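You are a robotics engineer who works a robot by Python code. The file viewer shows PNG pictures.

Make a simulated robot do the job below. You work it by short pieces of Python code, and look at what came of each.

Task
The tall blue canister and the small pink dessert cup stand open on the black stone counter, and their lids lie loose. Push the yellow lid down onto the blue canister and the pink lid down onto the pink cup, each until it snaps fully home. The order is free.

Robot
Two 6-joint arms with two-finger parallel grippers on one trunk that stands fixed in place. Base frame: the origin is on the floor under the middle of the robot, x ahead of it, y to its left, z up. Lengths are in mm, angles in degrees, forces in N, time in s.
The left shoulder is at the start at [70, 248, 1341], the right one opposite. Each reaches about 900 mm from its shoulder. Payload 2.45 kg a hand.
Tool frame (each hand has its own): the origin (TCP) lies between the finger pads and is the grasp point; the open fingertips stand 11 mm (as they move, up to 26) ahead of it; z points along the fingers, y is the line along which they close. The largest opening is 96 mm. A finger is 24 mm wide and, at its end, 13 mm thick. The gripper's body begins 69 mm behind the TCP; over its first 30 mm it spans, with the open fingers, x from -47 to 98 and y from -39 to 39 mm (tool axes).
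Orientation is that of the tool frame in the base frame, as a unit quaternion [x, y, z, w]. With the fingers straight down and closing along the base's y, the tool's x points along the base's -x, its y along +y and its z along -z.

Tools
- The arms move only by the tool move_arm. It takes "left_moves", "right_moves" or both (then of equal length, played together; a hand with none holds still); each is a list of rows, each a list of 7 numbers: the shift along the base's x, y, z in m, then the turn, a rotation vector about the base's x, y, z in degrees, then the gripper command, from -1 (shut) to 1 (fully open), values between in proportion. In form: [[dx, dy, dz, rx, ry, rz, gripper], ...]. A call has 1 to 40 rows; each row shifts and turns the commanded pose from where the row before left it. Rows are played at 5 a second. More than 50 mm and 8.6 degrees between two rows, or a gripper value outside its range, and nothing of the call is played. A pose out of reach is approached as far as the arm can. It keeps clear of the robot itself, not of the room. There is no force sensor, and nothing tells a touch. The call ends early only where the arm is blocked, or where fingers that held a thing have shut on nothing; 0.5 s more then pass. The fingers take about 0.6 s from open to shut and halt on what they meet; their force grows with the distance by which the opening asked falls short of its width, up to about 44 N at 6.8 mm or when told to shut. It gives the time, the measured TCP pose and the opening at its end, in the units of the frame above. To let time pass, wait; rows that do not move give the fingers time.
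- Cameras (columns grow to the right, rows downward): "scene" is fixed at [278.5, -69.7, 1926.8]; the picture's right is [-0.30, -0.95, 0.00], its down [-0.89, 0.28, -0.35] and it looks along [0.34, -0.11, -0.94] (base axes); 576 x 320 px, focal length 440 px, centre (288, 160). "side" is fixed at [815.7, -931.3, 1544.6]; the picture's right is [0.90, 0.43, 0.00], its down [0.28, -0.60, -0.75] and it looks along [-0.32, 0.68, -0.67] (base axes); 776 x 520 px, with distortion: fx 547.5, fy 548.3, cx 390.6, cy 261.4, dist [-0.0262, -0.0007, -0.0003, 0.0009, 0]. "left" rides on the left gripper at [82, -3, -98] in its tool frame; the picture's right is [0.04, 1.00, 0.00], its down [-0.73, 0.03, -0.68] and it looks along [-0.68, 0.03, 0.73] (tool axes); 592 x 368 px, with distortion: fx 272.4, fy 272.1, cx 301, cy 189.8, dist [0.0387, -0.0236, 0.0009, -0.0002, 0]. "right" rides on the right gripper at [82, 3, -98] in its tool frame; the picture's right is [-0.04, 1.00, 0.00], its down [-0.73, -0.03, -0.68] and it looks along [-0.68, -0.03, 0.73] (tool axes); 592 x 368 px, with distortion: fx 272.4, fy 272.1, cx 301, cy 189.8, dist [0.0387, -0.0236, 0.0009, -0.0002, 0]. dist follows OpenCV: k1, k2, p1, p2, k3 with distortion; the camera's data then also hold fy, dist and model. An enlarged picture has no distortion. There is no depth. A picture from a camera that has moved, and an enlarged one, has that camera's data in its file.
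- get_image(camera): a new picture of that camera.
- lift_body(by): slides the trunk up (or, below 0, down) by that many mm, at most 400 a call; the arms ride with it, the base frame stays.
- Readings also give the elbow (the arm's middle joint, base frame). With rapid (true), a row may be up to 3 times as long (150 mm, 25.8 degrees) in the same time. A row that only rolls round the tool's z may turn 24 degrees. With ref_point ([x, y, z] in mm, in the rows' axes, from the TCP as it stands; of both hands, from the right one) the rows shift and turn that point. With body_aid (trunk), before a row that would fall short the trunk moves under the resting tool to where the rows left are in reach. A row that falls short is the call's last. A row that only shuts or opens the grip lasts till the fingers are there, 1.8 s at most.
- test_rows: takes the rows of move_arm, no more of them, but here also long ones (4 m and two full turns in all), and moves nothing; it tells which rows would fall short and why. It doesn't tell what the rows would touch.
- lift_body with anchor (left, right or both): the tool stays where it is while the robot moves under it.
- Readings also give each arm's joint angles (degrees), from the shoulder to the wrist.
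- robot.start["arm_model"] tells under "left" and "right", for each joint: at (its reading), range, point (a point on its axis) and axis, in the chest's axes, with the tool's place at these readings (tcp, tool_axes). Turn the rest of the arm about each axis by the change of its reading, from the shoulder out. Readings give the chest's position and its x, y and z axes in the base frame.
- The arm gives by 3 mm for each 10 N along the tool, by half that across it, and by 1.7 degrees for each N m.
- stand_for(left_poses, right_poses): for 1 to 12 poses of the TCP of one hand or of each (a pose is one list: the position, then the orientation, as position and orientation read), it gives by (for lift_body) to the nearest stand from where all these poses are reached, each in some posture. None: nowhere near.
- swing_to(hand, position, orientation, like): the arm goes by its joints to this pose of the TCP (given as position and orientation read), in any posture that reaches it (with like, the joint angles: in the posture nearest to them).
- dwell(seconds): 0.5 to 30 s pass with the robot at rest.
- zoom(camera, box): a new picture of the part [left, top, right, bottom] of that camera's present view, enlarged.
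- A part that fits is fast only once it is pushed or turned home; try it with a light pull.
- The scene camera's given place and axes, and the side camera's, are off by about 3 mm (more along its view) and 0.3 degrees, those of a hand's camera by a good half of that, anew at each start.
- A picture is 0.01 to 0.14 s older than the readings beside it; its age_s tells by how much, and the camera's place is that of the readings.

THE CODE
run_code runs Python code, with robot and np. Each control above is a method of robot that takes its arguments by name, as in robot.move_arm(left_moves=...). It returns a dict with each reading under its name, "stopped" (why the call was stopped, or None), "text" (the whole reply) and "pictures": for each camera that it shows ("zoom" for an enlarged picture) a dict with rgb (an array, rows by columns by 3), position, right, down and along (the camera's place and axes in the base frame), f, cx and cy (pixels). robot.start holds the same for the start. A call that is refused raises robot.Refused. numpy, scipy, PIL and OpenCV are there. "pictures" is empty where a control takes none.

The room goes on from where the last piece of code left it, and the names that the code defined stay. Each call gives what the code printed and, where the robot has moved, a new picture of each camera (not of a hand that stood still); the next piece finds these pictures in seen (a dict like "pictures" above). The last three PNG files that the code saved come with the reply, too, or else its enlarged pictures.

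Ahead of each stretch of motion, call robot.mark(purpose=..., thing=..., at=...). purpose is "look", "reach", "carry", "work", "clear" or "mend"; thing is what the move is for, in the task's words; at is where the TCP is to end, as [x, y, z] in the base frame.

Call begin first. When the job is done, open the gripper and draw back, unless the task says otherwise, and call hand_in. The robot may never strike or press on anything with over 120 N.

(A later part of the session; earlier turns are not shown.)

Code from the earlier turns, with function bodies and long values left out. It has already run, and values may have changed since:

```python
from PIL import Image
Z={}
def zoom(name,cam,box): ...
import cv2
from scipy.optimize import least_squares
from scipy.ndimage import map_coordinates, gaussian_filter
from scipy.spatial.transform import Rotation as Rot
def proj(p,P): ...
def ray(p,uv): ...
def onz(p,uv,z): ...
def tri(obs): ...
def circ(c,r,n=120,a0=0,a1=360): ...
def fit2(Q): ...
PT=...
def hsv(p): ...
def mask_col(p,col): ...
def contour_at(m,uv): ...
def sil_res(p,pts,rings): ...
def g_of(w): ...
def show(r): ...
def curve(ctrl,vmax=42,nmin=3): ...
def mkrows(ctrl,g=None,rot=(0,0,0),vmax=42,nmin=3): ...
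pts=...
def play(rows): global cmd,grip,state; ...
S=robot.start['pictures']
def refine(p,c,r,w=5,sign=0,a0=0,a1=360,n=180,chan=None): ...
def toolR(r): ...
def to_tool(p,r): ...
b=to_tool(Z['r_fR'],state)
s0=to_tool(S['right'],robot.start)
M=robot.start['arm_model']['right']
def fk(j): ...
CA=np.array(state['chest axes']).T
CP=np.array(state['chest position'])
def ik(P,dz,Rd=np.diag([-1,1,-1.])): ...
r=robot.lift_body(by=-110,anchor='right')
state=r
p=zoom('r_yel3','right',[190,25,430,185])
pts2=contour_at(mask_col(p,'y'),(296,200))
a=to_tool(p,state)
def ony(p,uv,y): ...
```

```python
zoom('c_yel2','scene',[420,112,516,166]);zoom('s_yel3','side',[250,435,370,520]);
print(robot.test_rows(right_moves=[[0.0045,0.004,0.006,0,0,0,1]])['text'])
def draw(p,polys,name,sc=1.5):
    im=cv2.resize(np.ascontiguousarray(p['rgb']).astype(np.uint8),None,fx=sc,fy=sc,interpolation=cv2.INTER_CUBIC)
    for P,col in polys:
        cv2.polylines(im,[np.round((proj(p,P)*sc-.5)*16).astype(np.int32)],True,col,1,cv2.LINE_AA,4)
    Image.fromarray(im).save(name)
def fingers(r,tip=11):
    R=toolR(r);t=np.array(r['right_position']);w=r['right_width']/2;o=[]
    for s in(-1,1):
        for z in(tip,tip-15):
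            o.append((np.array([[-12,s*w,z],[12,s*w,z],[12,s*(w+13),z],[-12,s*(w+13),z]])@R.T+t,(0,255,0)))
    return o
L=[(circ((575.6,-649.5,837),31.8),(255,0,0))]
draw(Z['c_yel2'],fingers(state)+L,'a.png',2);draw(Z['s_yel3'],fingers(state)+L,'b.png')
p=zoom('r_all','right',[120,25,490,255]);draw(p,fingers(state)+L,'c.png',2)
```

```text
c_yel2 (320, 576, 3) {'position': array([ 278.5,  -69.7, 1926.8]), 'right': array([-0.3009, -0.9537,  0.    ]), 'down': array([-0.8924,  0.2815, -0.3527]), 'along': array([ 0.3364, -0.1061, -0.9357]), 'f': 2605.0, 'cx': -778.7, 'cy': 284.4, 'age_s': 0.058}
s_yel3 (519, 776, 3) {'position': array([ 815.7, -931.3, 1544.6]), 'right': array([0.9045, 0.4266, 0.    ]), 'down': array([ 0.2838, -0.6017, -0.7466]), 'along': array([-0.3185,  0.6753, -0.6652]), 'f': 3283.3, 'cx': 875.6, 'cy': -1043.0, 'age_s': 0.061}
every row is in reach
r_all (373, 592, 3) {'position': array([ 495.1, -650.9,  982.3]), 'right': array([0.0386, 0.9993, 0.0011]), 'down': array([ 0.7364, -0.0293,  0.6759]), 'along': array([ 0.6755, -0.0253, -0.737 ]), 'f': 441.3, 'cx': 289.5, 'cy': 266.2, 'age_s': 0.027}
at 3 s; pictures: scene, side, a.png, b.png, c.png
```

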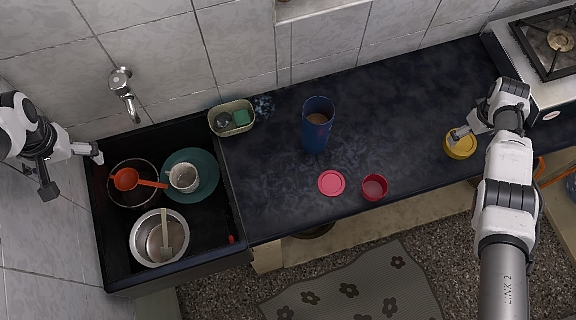

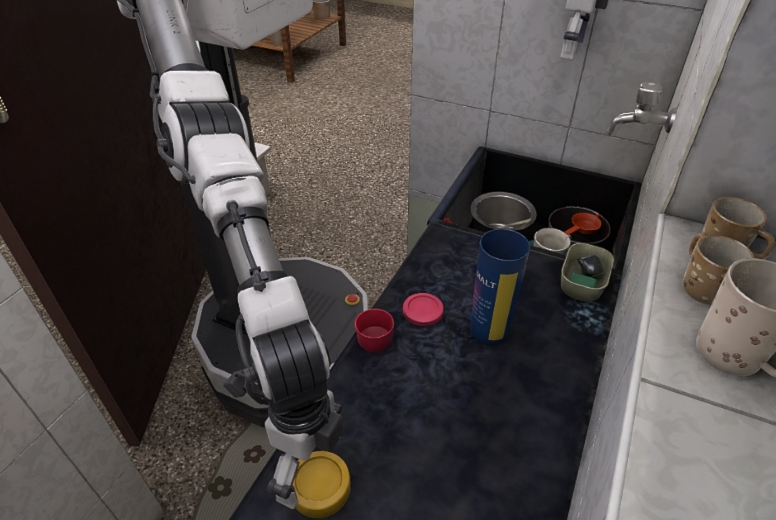

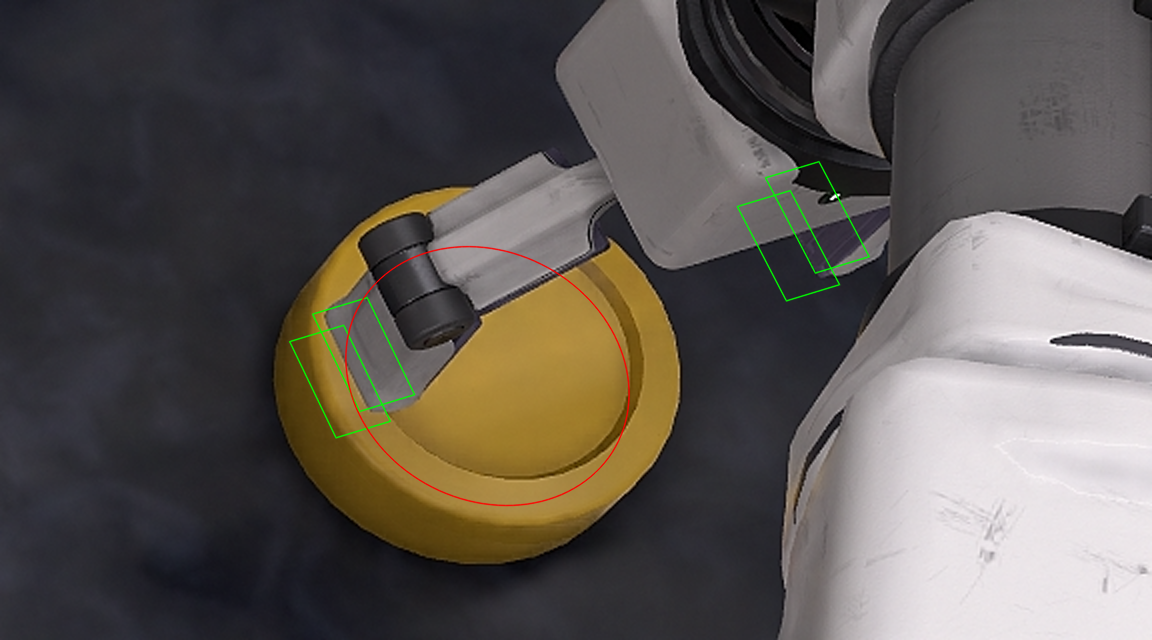

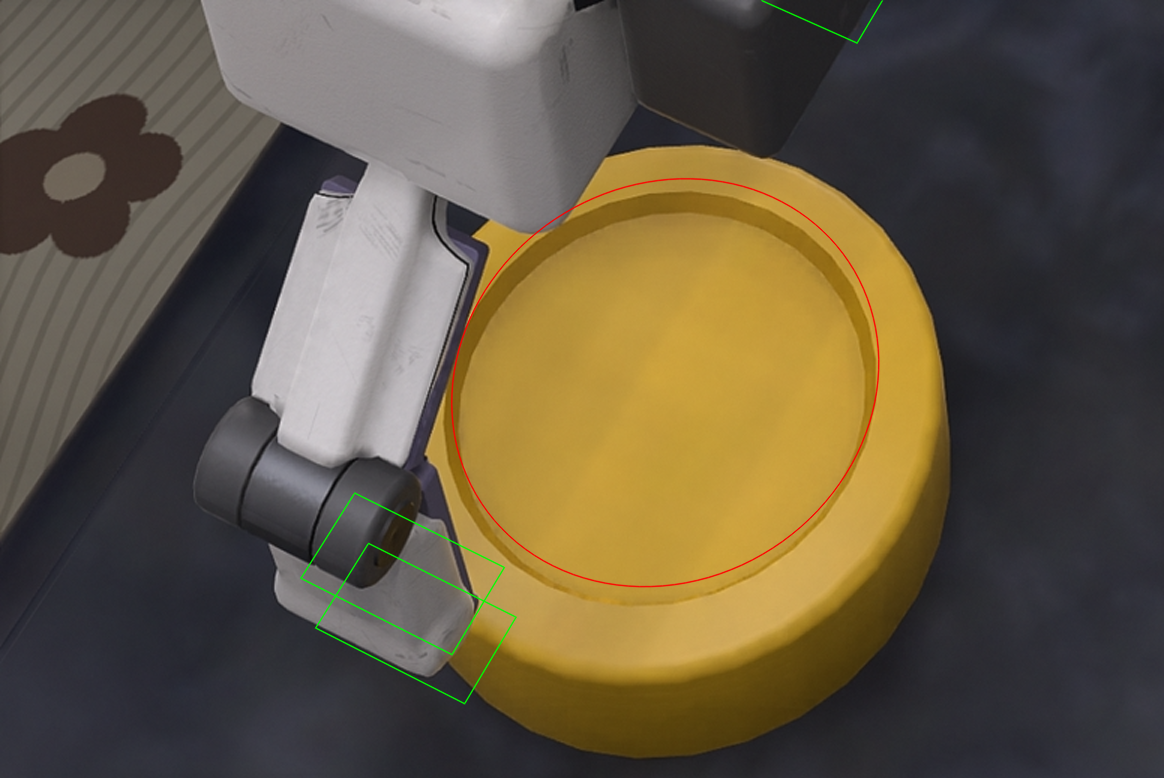

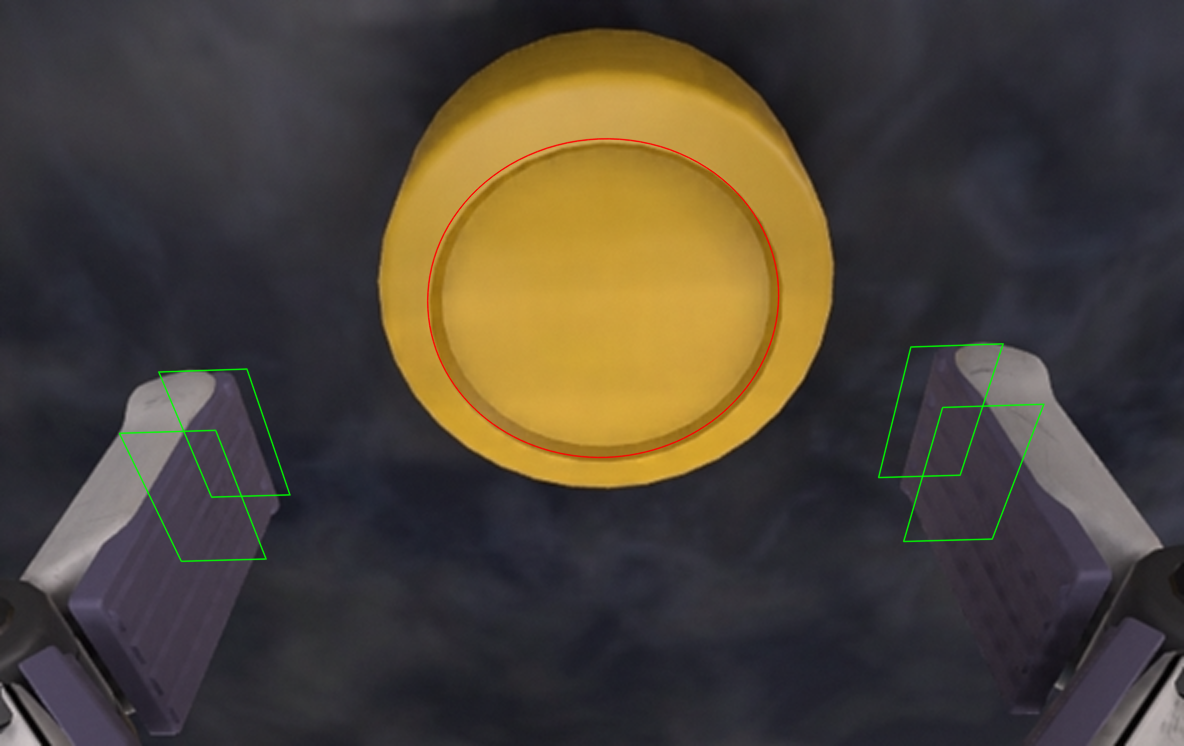

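```python
for dz in (0,2,4,6):
    t=robot.test_rows(right_moves=[[0.0042,0.0042,dz/1000,0,0,0,1]])['text'];print(dz,t)
    if t.startswith('every'):break
robot.mark(purpose='reach',thing='yellow lid',at=[578.5,-649.5,833])
cmd=np.array(state['right_position'],float)
r=play([[4.2,4.2,dz,0,0,0,1]])
pos=np.array(r['right_position'])
if abs(pos[1]+649.7)<2.5:
    r=robot.lift_body(by=float(833-pos[2]));state=r;cmd[2]+=833-pos[2];show(r)
print(r['text'])
zoom('s_yel4','side',[250,420,400,520]);zoom('r_yel4','right',[120,60,490,290]);
```

```text
0 every row is in reach
t 4.2 pos [579.1, -649.4, 884.0] q [0.0, 1.0, 0.001, -0.002] w 95.7 stop None | cmd [ 578.7 -649.7  882.6] dev [0.4 0.3 1.4]
t 5.4 pos [579.4, -649.5, 833.3] q [0.0, 1.0, 0.001, -0.001] w 95.7 stop None | cmd [ 578.7 -649.7  831.6] dev [0.7 0.2 1.7]
clock: 5.4
left_position: [679.1, 248.1, 1080.8]
left_orientation: [0.0, 1.0, 0.001, -0.001]
left_width: 95.9
left_joint angles: [120.8, 0.1, 0.0, 68.4, -0.1, -52.3, 0.0]
left_elbow: [410.9, 248.0, 1453.8]
right_position: [579.4, -649.5, 833.3]
right_orientation: [0.0, 1.0, 0.001, -0.001]
right_width: 95.7
right_joint angles: [70.8, 35.6, 0.0, 12.2, 12.6, -62.4, -40.0]
right_elbow: [345.3, -470.2, 1158.1]
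trunk travel left (down, up): [-774.0, 66.0]
chest position: [4.8, -2.9, 1289.0]
chest axes: [[1.0, 0.0, -0.0043], [0.0, 1.0, 0.0014], [0.0043, -0.0014, 1.0]]
s_yel4 (519, 776, 3) {'position': array([ 815.7, -931.3, 1544.6]), 'right': array([0.9045, 0.4266, 0.    ]), 'down': array([ 0.2838, -0.6017, -0.7466]), 'along': array([-0.3185,  0.6753, -0.6652]), 'f': 2794.8, 'cx': 726.4, 'cy': -810.6, 'age_s': 0.085}
r_yel4 (373, 592, 3) {'position': array([ 497.2, -646.2,  931.1]), 'right': array([0.0391, 0.9992, 0.0034]), 'down': array([ 0.7339, -0.0311,  0.6786]), 'along': array([ 0.6781, -0.0241, -0.7346]), 'f': 441.3, 'cx': 289.5, 'cy': 210.3, 'age_s': 0.051}
at 5 s; pictures: scene, right, left, side, 046_zoom.png, 047_zoom.png
```

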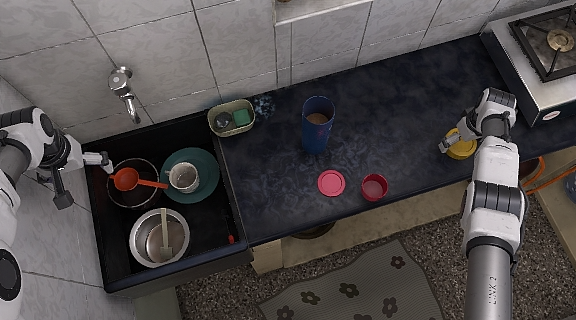

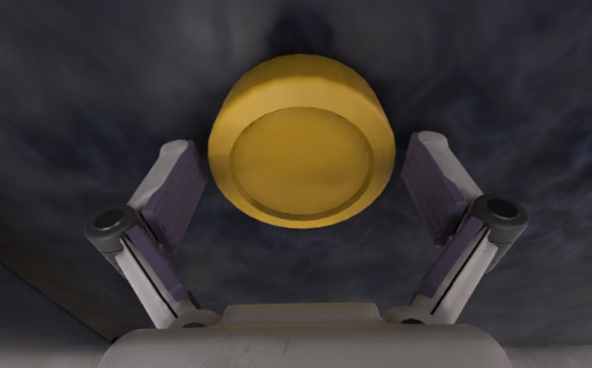

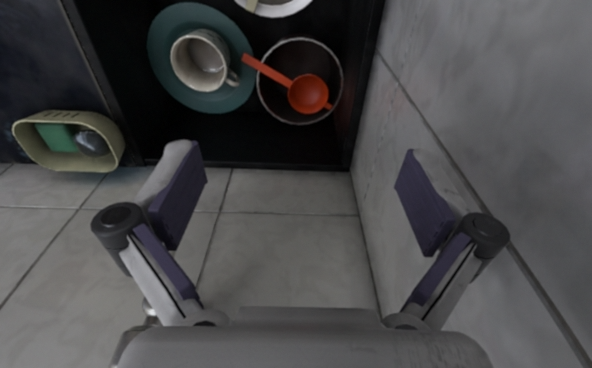

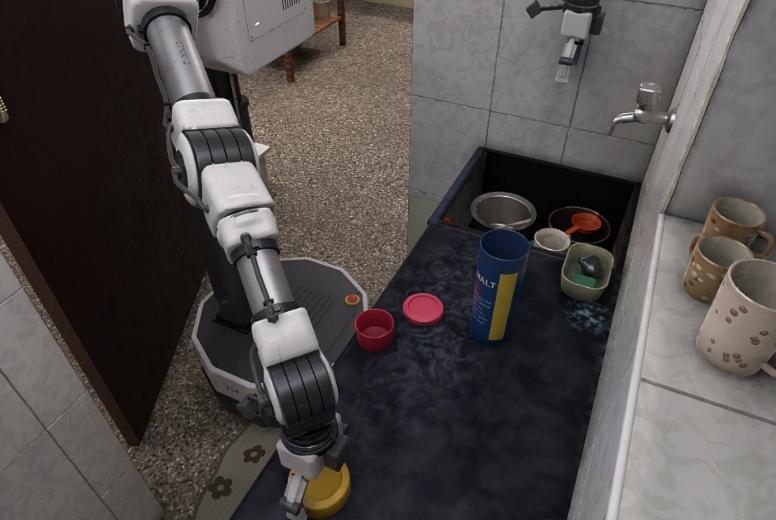

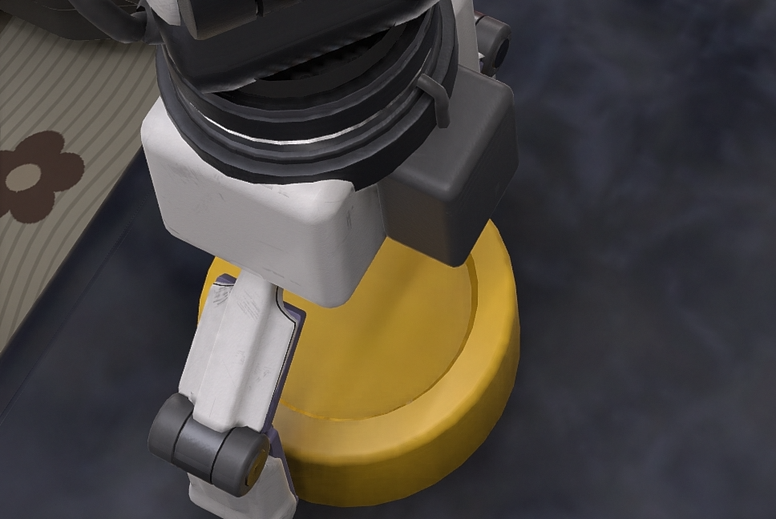

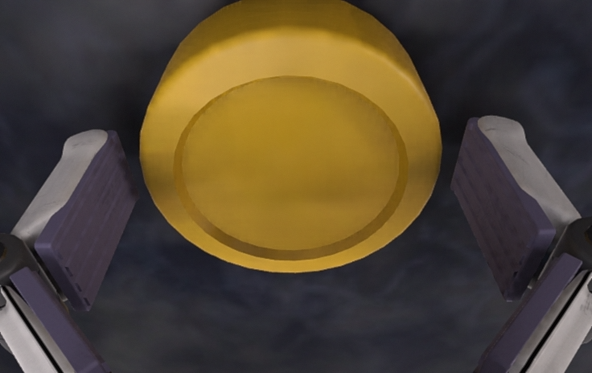

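```python
def lidfit(p,col,uv,R,x0,H=25,excl=None):
    pts2=contour_at(mask_col(p,col),uv);h,w_=p['rgb'].shape[:2]
    pts2=pts2[(pts2.min(1)>2)&(pts2[:,0]<w_-2)&(pts2[:,1]<h-2)]
    if excl: pts2=pts2[~excl(pts2)]
    f=lambda w: sil_res(p,pts2,[((w[0],w[1],w[2]),R-1.5),((w[0],w[1],w[2]-1.5),R),((w[0],w[1],w[2]-w[3]),R)])
    s=least_squares(f,list(x0)+[H],loss='cauchy');return s.x,np.median(np.abs(s.fun))
p=zoom('r_yel5','right',[150,45,454,237])
v,e=lidfit(p,'y',(296,200),41.8,(577,-649,836));print(v.round(1),e,'rel cam',(v[:3]-p['position']).round(1))
v,e=lidfit(Z['r_yel3'],'y',(296,200),41.8,(577,-649,836));print(v.round(1),e)
print(onz(Z['s_yel4'],[(188,495),(298,503)],826))
```

```text
r_yel5 (373, 592, 3) {'position': array([ 497.2, -646.2,  931.1]), 'right': array([0.0391, 0.9992, 0.0034]), 'down': array([ 0.7339, -0.0311,  0.6786]), 'along': array([ 0.6781, -0.0241, -0.7346]), 'f': 532.3, 'cx': 293.9, 'cy': 281.0, 'age_s': 0.051}
[ 574.7 -648.5  835.2   26.4] 0.4343474760282646 rel cam [ 77.5  -2.3 -95.9]
[ 576.2 -648.9  835.9   26.5] 0.3190113906257048
[[ 560.45085429 -710.16442289  826.        ]
 [ 586.73871111 -699.97327625  826.        ]]
at 5 s; pictures: 049_zoom.png
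```

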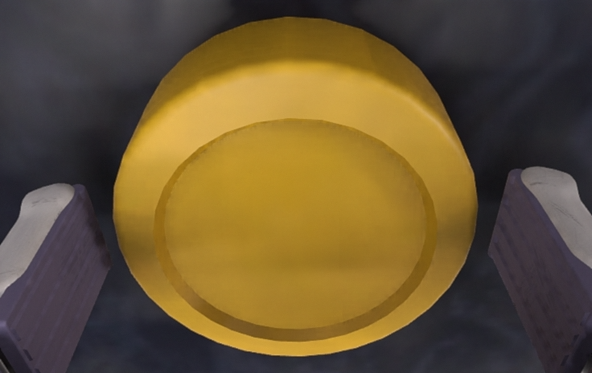

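```python
cmd=np.array(state['right_position'],float)
r=play([[0,0,0,0,0,0,-1]])
p=zoom('r_yel6','right',[150,45,454,237])
v,e=lidfit(p,'y',(296,200),41.8,(577,-649,836));print(v.round(1),e,'rel cam',(v[:3]-p['position']).round(1))
rows=mkrows([[577,-646,980],[665,-500,1075],[696,-385,1068]],vmax=48)
t=robot.test_rows(right_moves=[[x[0]/1000,x[1]/1000,x[2]/1000]+x[3:] for x in rows])['text'];print(t)
if 78<r['right_width']<86 and t.startswith('every'):
    robot.mark(purpose='carry',thing='yellow lid',at=[701,-278,1036])
    r=play(rows);print(r['text'])
    zoom('r_can2','right',[350,10,592,200]);zoom('r_yel7','right',[150,45,454,237])
```

```text
t 6.5 pos [579.6, -648.7, 834.0] q [0.0, 1.0, 0.002, 0.0] w 84.9 stop None | cmd [ 579.4 -649.5  833.3] dev [0.2 0.8 0.7]
r_yel6 (373, 592, 3) {'position': array([ 498.3, -646.5,  931.9]), 'right': array([0.0401, 0.9992, 0.0043]), 'down': array([ 0.7325, -0.0324,  0.68  ]), 'along': array([ 0.6795, -0.0241, -0.7333]), 'f': 532.3, 'cx': 293.9, 'cy': 281.0, 'age_s': 0.051}
[ 575.3 -648.4  836.5   26.6] 0.5411815170588028 rel cam [ 77.   -1.9 -95.4]
every row is in reach
t 9.6 pos [694.9, -381.9, 1068.2] q [0.0, 1.0, 0.002, 0.002] w 84.9 stop None | cmd [ 696. -385. 1068.] dev [-1.1  3.1  0.2]
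clock: 9.6
left_position: [679.5, 248.4, 1080.3]
left_orientation: [0.0, 1.0, 0.001, -0.001]
left_width: 95.9
left_joint angles: [120.8, 0.0, 0.0, 68.6, -0.1, -52.0, 0.0]
left_elbow: [408.1, 247.9, 1458.5]
right_position: [694.9, -381.9, 1068.2]
right_orientation: [0.0, 1.0, 0.002, 0.002]
right_width: 84.9
right_joint angles: [115.6, 13.6, 0.0, 57.6, -6.8, -57.0, -8.7]
right_elbow: [416.4, -335.4, 1420.9]
right joints allow a turn about the tool's z of: [180.0, -160.0]
trunk travel left (down, up): [-774.0, 66.0]
chest position: [6.3, 0.1, 1289.7]
chest axes: [[1.0, 0.0, -0.0051], [0.0, 1.0, 0.0006], [0.0051, -0.0006, 1.0]]
r_can2 (373, 592, 3) {'position': array([ 613.8, -379.8, 1166.9]), 'right': array([0.0393, 0.9992, 0.0025]), 'down': array([ 0.7324, -0.0305,  0.6801]), 'along': array([ 0.6797, -0.025 , -0.7331]), 'f': 533.7, 'cx': -6.5, 'cy': 353.1, 'age_s': 0.022}
r_yel7 (373, 592, 3) {'position': array([ 613.8, -379.8, 1166.9]), 'right': array([0.0393, 0.9992, 0.0025]), 'down': array([ 0.7324, -0.0305,  0.6801]), 'along': array([ 0.6797, -0.025 , -0.7331]), 'f': 532.3, 'cx': 293.9, 'cy': 281.0, 'age_s': 0.022}
at 10 s; pictures: scene, right, side, 051_zoom.png, 054_zoom.png, 055_zoom.png
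```

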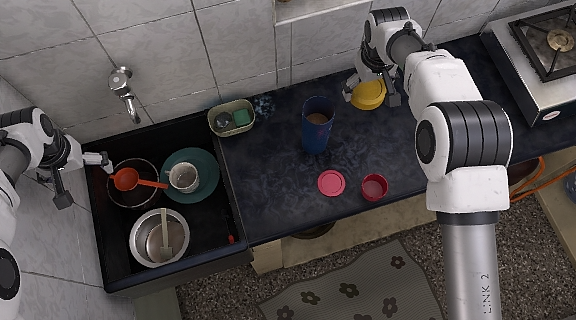

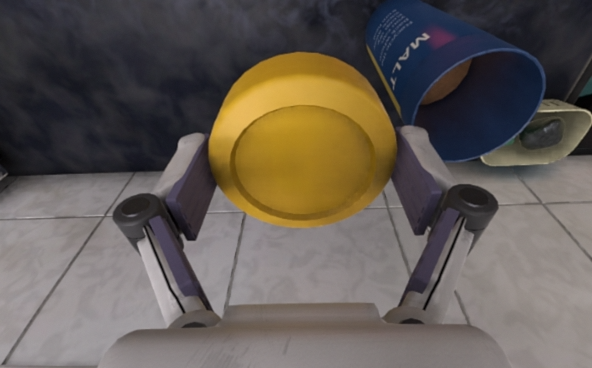

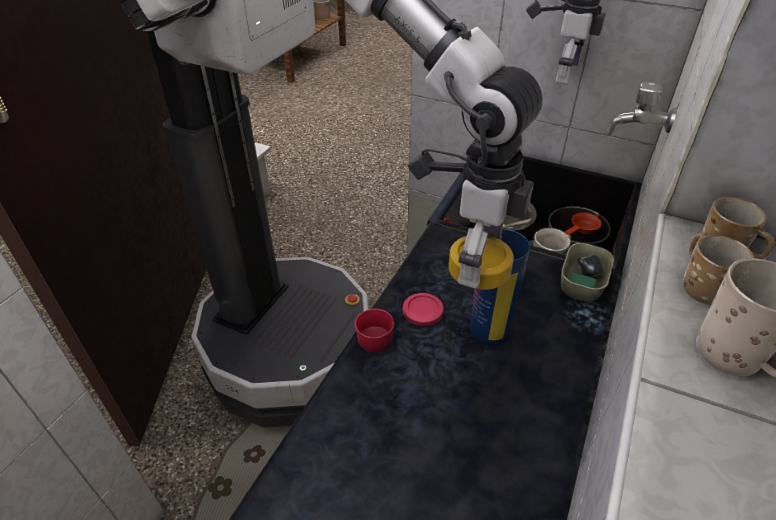

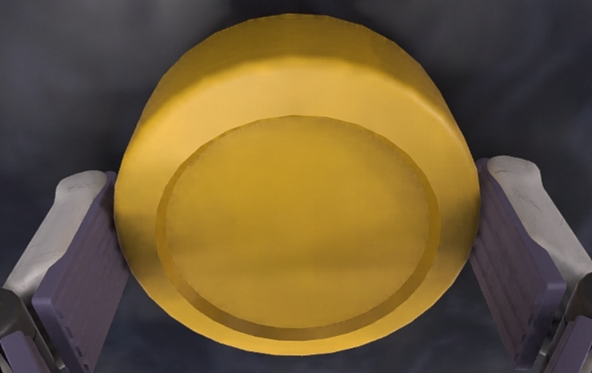

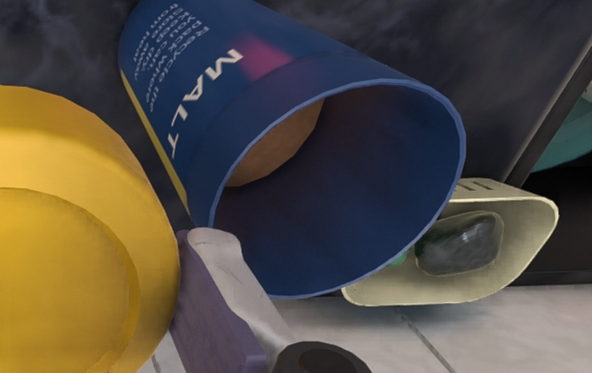

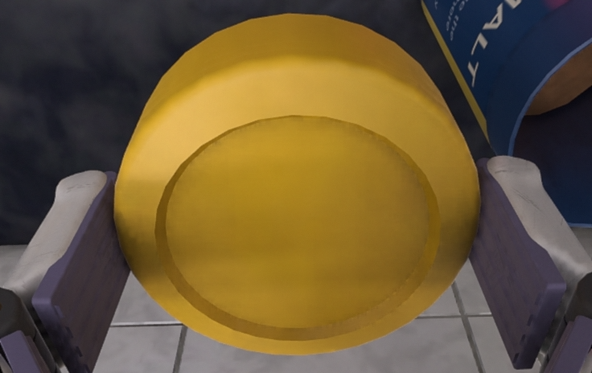

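```python
def ridge(p,c,r,w=6,a0=0,a1=360,n=180,chan=(.2,.3,.5)):
    g=p['rgb'].astype(float)@np.array(chan);g=gaussian_filter(g,1.0)-gaussian_filter(g,3)
    A=proj(p,circ(c,r,n,a0,a1));B=proj(p,circ(c,r+0.5,n,a0,a1));N=B-A;N/=np.linalg.norm(N,axis=1)[:,None]
    t=np.linspace(-w,w,int(8*w)+1);out=[]
    for a,nn in zip(A,N):
        Q=a+t[:,None]*nn;v=map_coordinates(g,[Q[:,1]-.5,Q[:,0]-.5],order=1);out.append(Q[np.argmax(v)])
    return np.array(out)
PT['can']['r_can2']=[(211,218),(225,180),(270,128),(330,92),(385,81),(435,93),(463,145),(445,205),(400,255),(340,286),(285,298)]
RIM={}
for n,pp in PT['can'].items():
    p=Z[n];v,e=fit2(onz(p,pp,1011));E=ridge(p,(v[0],v[1],1011),v[2]-.3,4);RIM[n]=E
    for z in(1008,1011,1014):
        Q=onz(p,E,z);v,e=fit2(Q);print(n,z,v.round(2),np.median(np.abs(np.linalg.norm(Q[:,:2]-v[:2],axis=1)-v[2])).round(2))
p=Z['r_yel7'];v,e=lidfit(p,'y',(296,200),41.8,(692,-382,1071));print('hand',v.round(1),e,'rel cam',(v[:3]-p['position']).round(1))
zoom('c_y8','scene',[295,70,403,130]);zoom('s_y8','side',[425,220,555,305]);
```

```text
s_can 1008 [ 699.89 -276.53   37.15] 0.08
s_can 1011 [ 700.54 -280.19   36.94] 0.08
s_can 1014 [ 701.19 -283.85   36.73] 0.08
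c_can 1008 [ 705.43 -279.82   37.17] 0.08
c_can 1011 [ 704.04 -279.14   37.05] 0.08
c_can 1014 [ 702.64 -278.45   36.93] 0.08
r_can2 1008 [ 700.28 -274.01   37.25] 0.14
r_can2 1011 [ 698.65 -276.01   36.54] 0.14
r_can2 1014 [ 697.02 -278.01   35.84] 0.14
hand [ 690.7 -382.  1071.    25.8] 0.590929735240934 rel cam [ 76.9  -2.2 -95.9]
c_y8 (320, 576, 3) {'position': array([ 278.5,  -69.7, 1926.8]), 'right': array([-0.3009, -0.9537,  0.    ]), 'down': array([-0.8924,  0.2815, -0.3527]), 'along': array([ 0.3364, -0.1061, -0.9357]), 'f': 2344.5, 'cx': -37.3, 'cy': 480.0, 'age_s': 0.12}
s_y8 (519, 776, 3) {'position': array([ 815.7, -931.3, 1544.6]), 'right': array([0.9045, 0.4266, 0.    ]), 'down': array([ 0.2838, -0.6017, -0.7466]), 'along': array([-0.3185,  0.6753, -0.6652]), 'f': 3260.5, 'cx': -205.1, 'cy': 252.7, 'age_s': 0.056}
at 10 s; pictures: 057_zoom.png, 058_zoom.png
```

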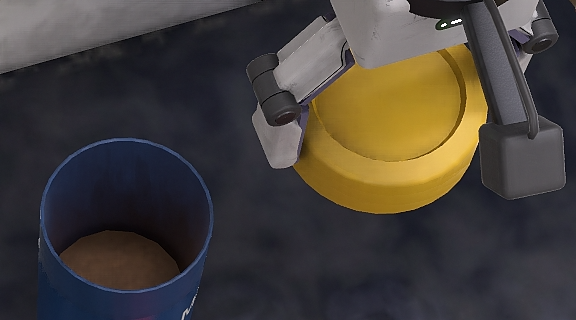

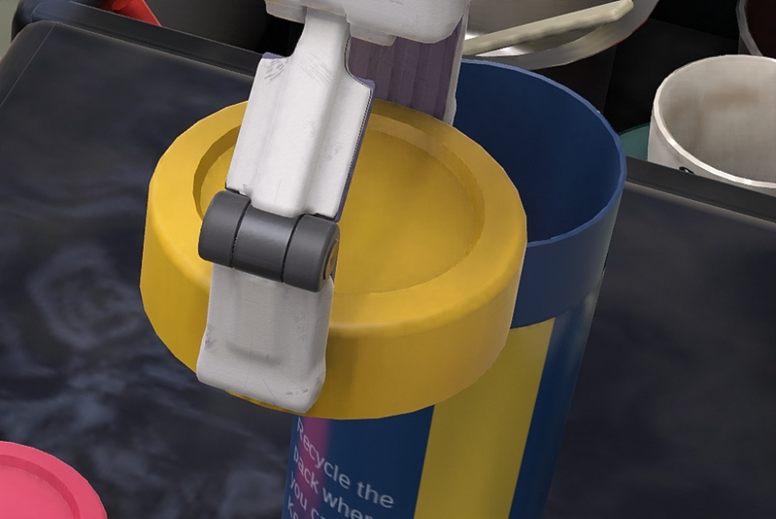

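```python
def hullpts(p,col,box=None):
    m=mask_col(p,col).astype(np.uint8)
    if box is not None: m=m*box
    cs,_=cv2.findContours(m,cv2.RETR_EXTERNAL,cv2.CHAIN_APPROX_NONE)
    return np.vstack([c[:,0,:] for c in cs if cv2.contourArea(c)>500]).astype(float)+.5
def lidrings(c,R,H): return [((c[0],c[1],c[2]),R-1.5),((c[0],c[1],c[2]-1.5),R),((c[0],c[1],c[2]-H),R)]
A=hullpts(Z['c_y8'],'y');A=A[((A[:,1]>170)&(A[:,0]>295))|((A[:,0]>472)&(A[:,1]>65)&(A[:,1]<120))]
B=hullpts(Z['s_y8'],'y');B=B[(B[:,0]<195)|((B[:,0]<235)&(B[:,1]<130))|((B[:,0]>380)&(B[:,1]<315))|((B[:,0]>315)&(B[:,0]<420)&(B[:,1]>400)&(B[:,1]<425))]
f=lambda w:np.r_[sil_res(Z['c_y8'],A,lidrings(w,w[3],w[4])),sil_res(Z['s_y8'],B,lidrings(w[:3]+w[5]*np.array([-.87,-.49,0]),w[3],w[4]))]
s=least_squares(f,[695,-385,1071,41.8,26,3],loss='cauchy');print('lid scene frame',s.x.round(2),np.median(abs(s.fun)));wl=s.x
def rimres(n,c,r): return np.linalg.norm(onz(Z[n],RIM[n],c[2])[:,:2]-c[:2],axis=1)-r
s=least_squares(lambda w:np.r_[rimres('c_can',w[:3],w[3]),rimres('s_can',w[:3]+w[4]*np.array([-.87,-.49,0]),w[3])],[702,-280,1011,37,3],loss='cauchy',f_scale=.3);print('rim',s.x.round(2));wr=s.x
print('fixed cams rim-lid',(wr[:3]-wl[:3]).round(1))
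p=Z['r_yel7'];v,e=lidfit(p,'y',(296,200),wl[3],(692,-382,1071))
s=least_squares(lambda w:rimres('r_can2',w,wr[3]),[700,-275,1010],loss='cauchy',f_scale=.3);print('hand',v.round(1),s.x.round(1),(s.x-v[:3]).round(1))
```

```text
lid scene frame [ 694.49 -385.57 1072.92   41.6    25.36    3.52] 0.3686131936229913
rim [ 703.8  -279.02 1011.5    36.97    3.62]
fixed cams rim-lid [  9.3 106.5 -61.4]
hand [ 690.3 -382.  1071.4   25.6] [ 699.6 -274.8 1009.2] [  9.3 107.2 -62.3]
at 10 s; pictures: none, as the robot has not moved
```

```python
cmd=np.array(state['right_position'],float);p0=cmd.copy()
T=p0+[9.3,106.5,-29]
robot.mark(purpose='carry',thing='yellow lid',at=T.round(1).tolist())
r=play(mkrows([[T[0],T[1],p0[2]-3],T],vmax=35))
zoom('c_y9','scene',[270,70,378,130]);zoom('s_y9','side',[440,205,570,292]);zoom('r_y9','right',[130,0,480,230]);
```

```text
t 11.9 pos [701.6, -277.6, 1043.5] q [0.0, 1.0, 0.002, 0.002] w 84.9 stop None | cmd [ 704.2 -275.4 1039.2] dev [-2.6 -2.2  4.3]
c_y9 (320, 576, 3) {'position': array([ 278.5,  -69.7, 1926.8]), 'right': array([-0.3009, -0.9537,  0.    ]), 'down': array([-0.8924,  0.2815, -0.3527]), 'along': array([ 0.3364, -0.1061, -0.9357]), 'f': 2344.5, 'cx': 96.0, 'cy': 480.0, 'age_s': 0.104}
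s_y9 (519, 776, 3) {'position': array([ 815.7, -931.3, 1544.6]), 'right': array([0.9045, 0.4266, 0.    ]), 'down': array([ 0.2838, -0.6017, -0.7466]), 'along': array([-0.3185,  0.6753, -0.6652]), 'f': 3258.4, 'cx': -294.1, 'cy': 336.4, 'age_s': 0.106}
r_y9 (373, 592, 3) {'position': array([ 620. , -273.4, 1141.8]), 'right': array([4.030e-02, 9.992e-01, 8.000e-04]), 'down': array([ 0.732 , -0.0301,  0.6806]), 'along': array([ 0.6801, -0.0269, -0.7326]), 'f': 445.7, 'cx': 289.5, 'cy': 307.4, 'age_s': 0.039}
at 12 s; pictures: scene, right, side, 060_zoom.png, 061_zoom.png, 062_zoom.png
```

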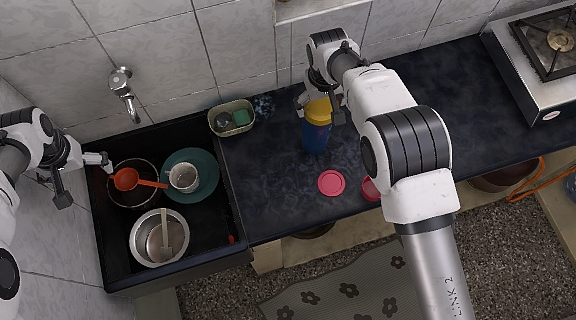

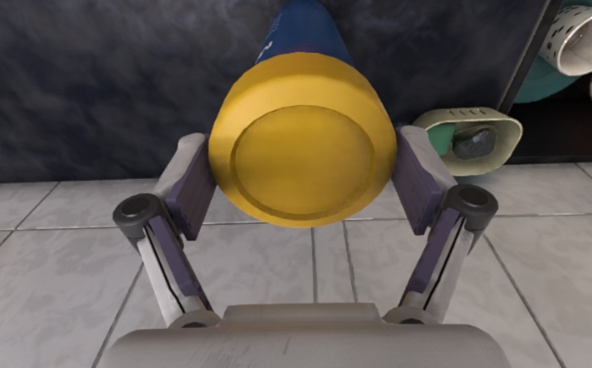

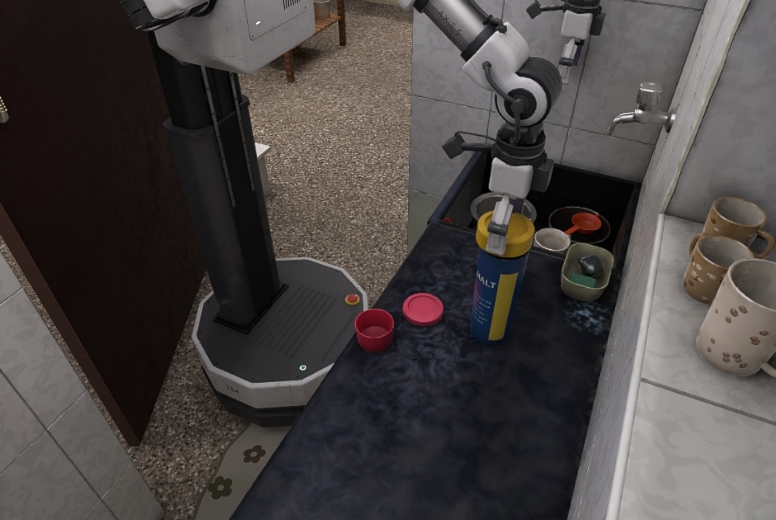

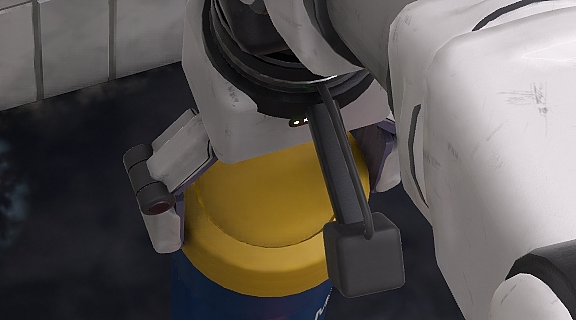

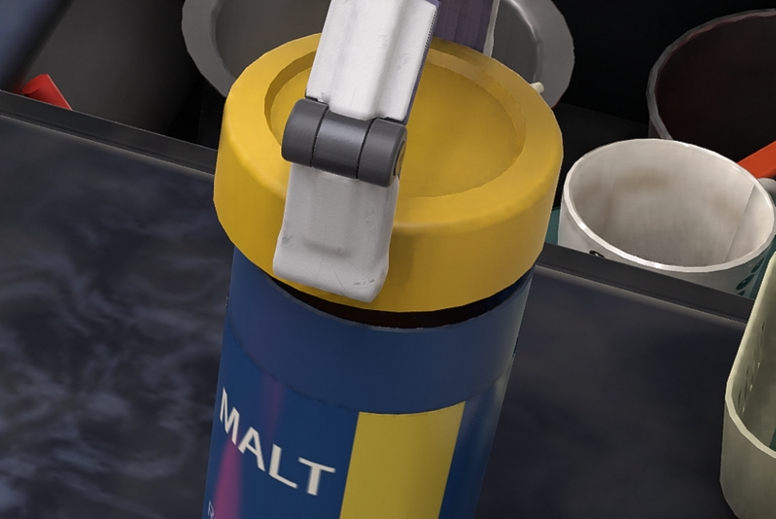

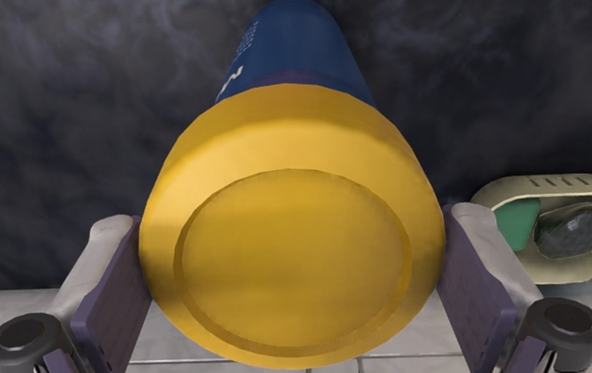

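```python
OFF=3.55*np.array([-.87,-.49,0])
def fixfit(cn,sn,col,x0,R,H,off=OFF):
    A=hullpts(Z[cn],col);B=hullpts(Z[sn],col);w=np.array(x0,float)
    for th in(14,6,2.5,1.5):
        a=A[np.abs(sil_res(Z[cn],A,lidrings(w,R,H)))<th*.7+.5];b=B[np.abs(sil_res(Z[sn],B,lidrings(w+off,R,H)))<th]
        s=least_squares(lambda w:np.r_[sil_res(Z[cn],a,lidrings(w,R,H)),sil_res(Z[sn],b,lidrings(w+off,R,H))],w,loss='cauchy');w=s.x
    print('fit',w.round(2),len(a),len(b),np.median(abs(s.fun)).round(2));return w
w=fixfit('c_y9','s_y9','y',wl[:3]+np.array(state['right_position'])-p0,41.6,25.4)
print('rim - lid',(wr[:3]-w).round(2))
draw(Z['s_y9'],[(circ(c,r),(0,255,0)) for c,r in lidrings(w+OFF,41.6,25.4)]+[(circ(wr[:3]+OFF,37),(255,0,0))],'a.png')
```

```text
fit [ 700.6  -280.5  1046.85] 154 810 0.37
rim - lid [  3.2    1.48 -35.35]
at 12 s; pictures: a.png
```

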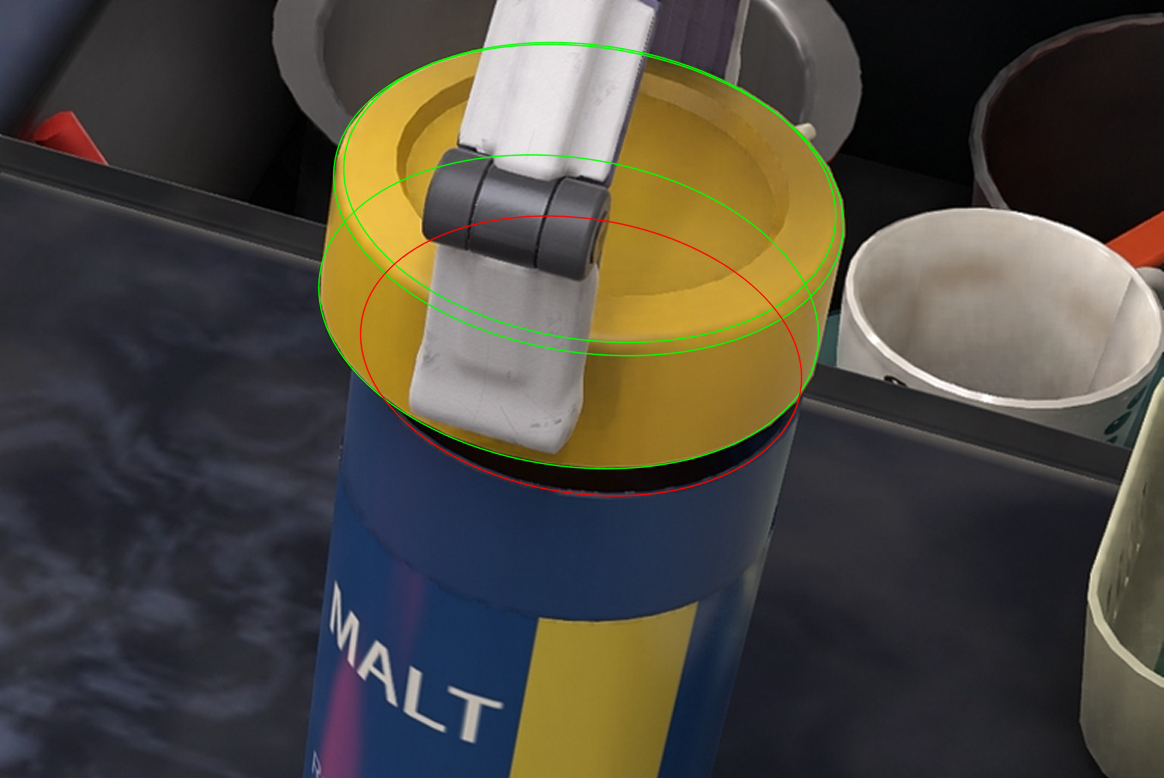

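```python
def ycheck(guess):
    zoom_('cY','scene',[270,70,378,130]);zoom_('sY','side',[440,205,570,292])
    w=fixfit('cY','sY','y',guess,41.6,25.4);print('rim - lid',(wr[:3]-w).round(2));return w
def zoom_(name,cam,box):
    Z[name]=robot.zoom(camera=cam,box=box)['pictures']['zoom'];return Z[name]
cmd=np.array(state['right_position'],float);p0=cmd.copy()
robot.mark(purpose='carry',thing='yellow lid',at=[704.8,-275.9,1036])
r=play([[2.2,1.2,-3.5,0,0,0,-1],[1.0,.5,-3.5,0,0,0,-1]])
w=ycheck(w+np.array(r['right_position'])-p0)
```

```text
t 12.5 pos [706.3, -272.9, 1034.5] q [0.0, 1.0, 0.002, 0.001] w 84.9 stop None | cmd [ 704.8 -275.9 1036.5] dev [ 1.5  3.  -2. ]
fit [ 704.33 -278.45 1039.35] 215 823 0.4
rim - lid [ -0.53  -0.57 -27.85]
at 13 s; pictures: scene, right, side, 065_zoom.png, 066_zoom.png
```

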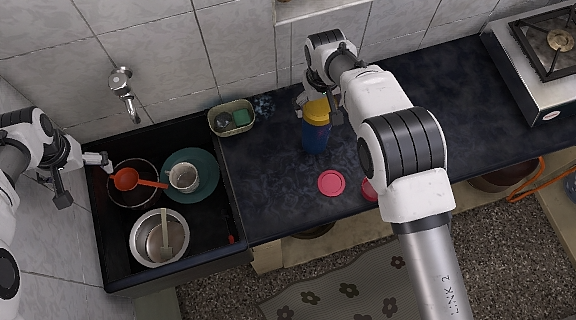

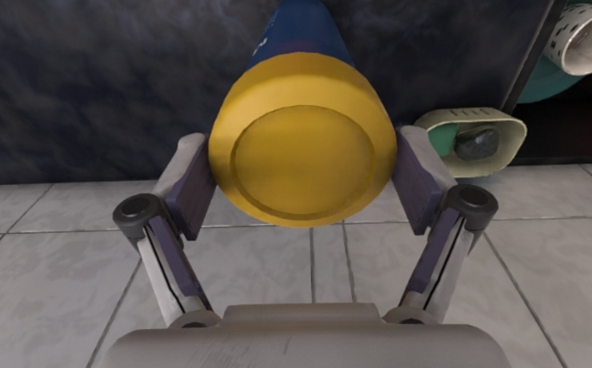

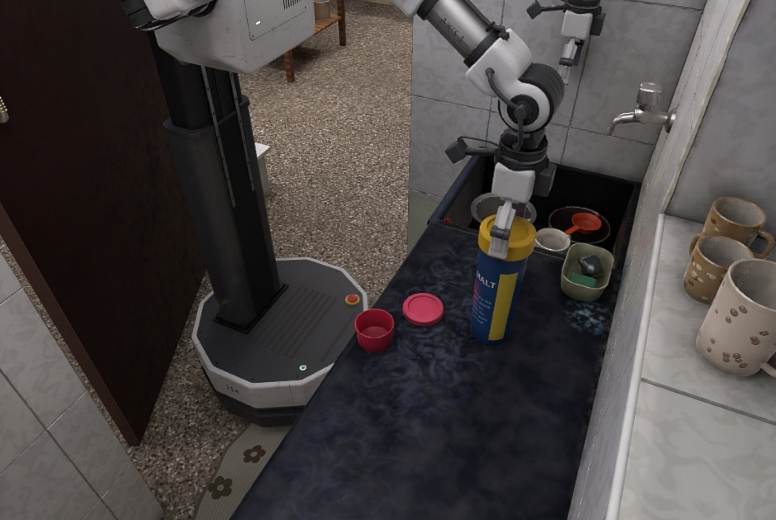

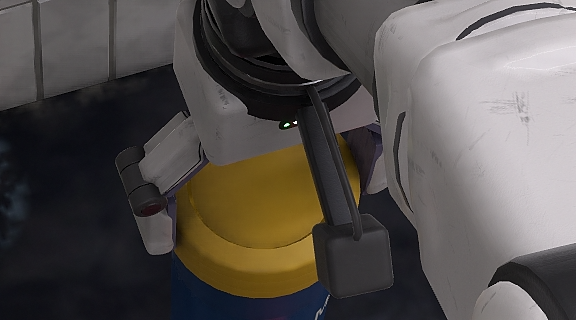

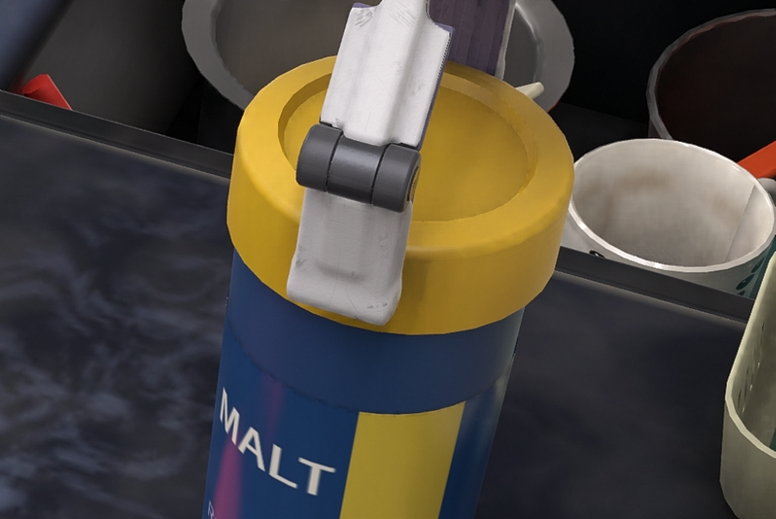

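```python
robot.mark(purpose='work',thing='yellow lid onto the blue canister',at=[704.3,-276.4,1008])
w0=w.copy();c0=cmd.copy()
r=play([[-.5,-.5,-2,0,0,0,-1]]+[[0,0,-4,0,0,0,-1]]*5+[[0,0,-3,0,0,0,-1]]*2)
w=ycheck([703.8,-279,r['right_position'][2]+3.5]);print('give',(w[2]-w0[2])-(cmd[2]-c0[2]))
p=zoom_('rY','right',[150,45,454,237]);v,e=lidfit(p,'y',(296,200),41.8,w);print('in hand',(v[:3]-p['position']).round(1))
```

```text
t 14.4 pos [705.1, -272.9, 1012.2] q [0.0, 1.0, 0.003, 0.003] w 84.9 stop None | cmd [ 704.3 -276.4 1008.5] dev [0.8 3.5 3.7]
fit [ 703.9  -277.87 1017.3 ] 201 780 0.35
rim - lid [-0.1  -1.16 -5.81]
give 5.9573939767776665
in hand [ 77.7  -1.7 -95.3]
at 14 s; pictures: scene, right, side, 069_zoom.png, 070_zoom.png, 071_zoom.png
```

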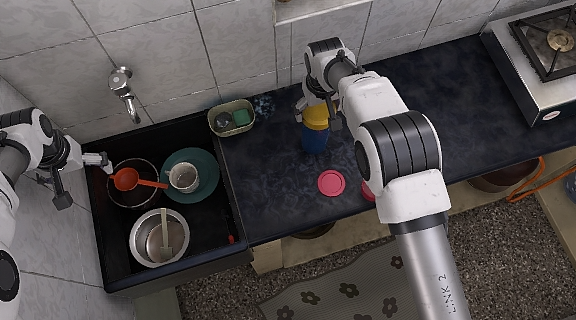

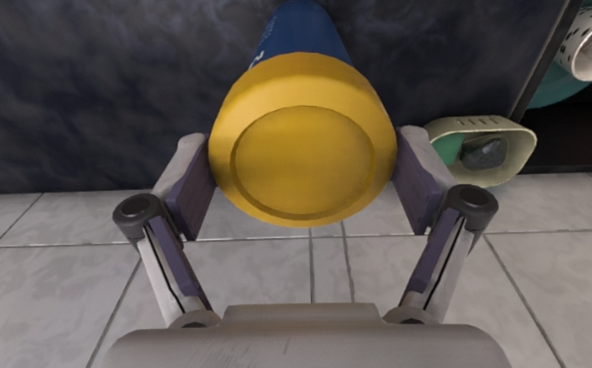

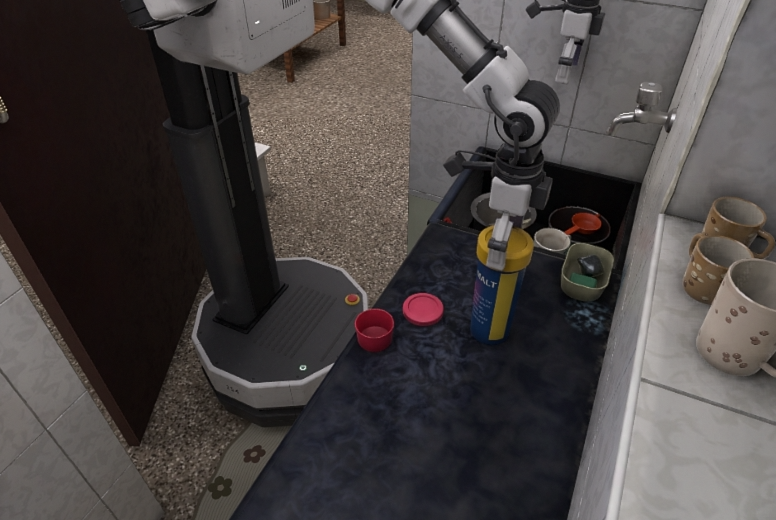

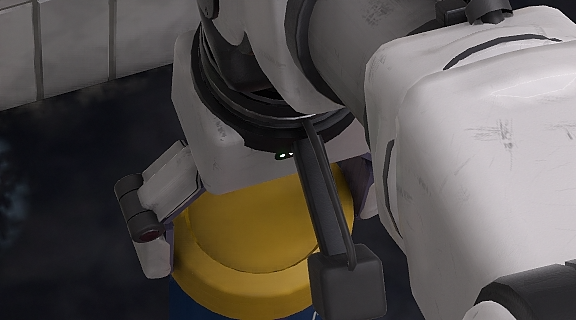

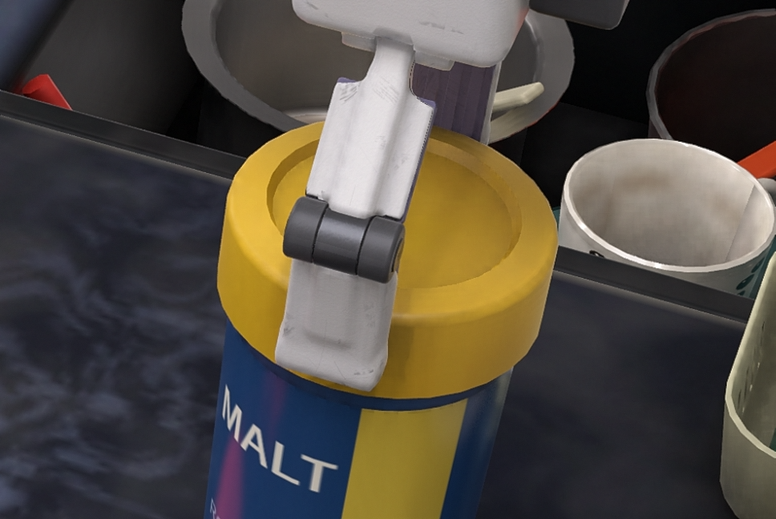

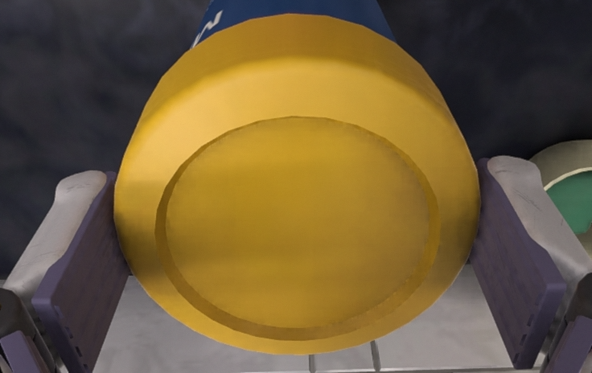

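```python
robot.mark(purpose='work',thing='yellow lid onto the blue canister',at=[704.3,-276.4,1008])
r=play([[0,-.2,-3,0,0,0,-1]]*3)
w=ycheck([703.8,-278.5,w[2]-2]);print('give',(w[2]-w0[2])-(cmd[2]-c0[2]))
p=zoom_('rY','right',[150,45,454,237]);v,e=lidfit(p,'y',(296,200),41.8,w);print('in hand',(v[:3]-p['position']).round(1))
```

```text
t 15.4 pos [707.0, -274.0, 1007.9] q [-0.001, 1.0, 0.0, 0.005] w 84.9 stop None | cmd [ 704.3 -277.   999.5] dev [2.7 3.  8.4]
fit [ 704.31 -278.09 1017.33] 209 622 0.44
rim - lid [-0.51 -0.93 -5.83]
give 14.9792558841566
in hand [ 77.4  -2.8 -91.1]
at 15 s; pictures: scene, right, side, 074_zoom.png, 075_zoom.png, 076_zoom.png
```

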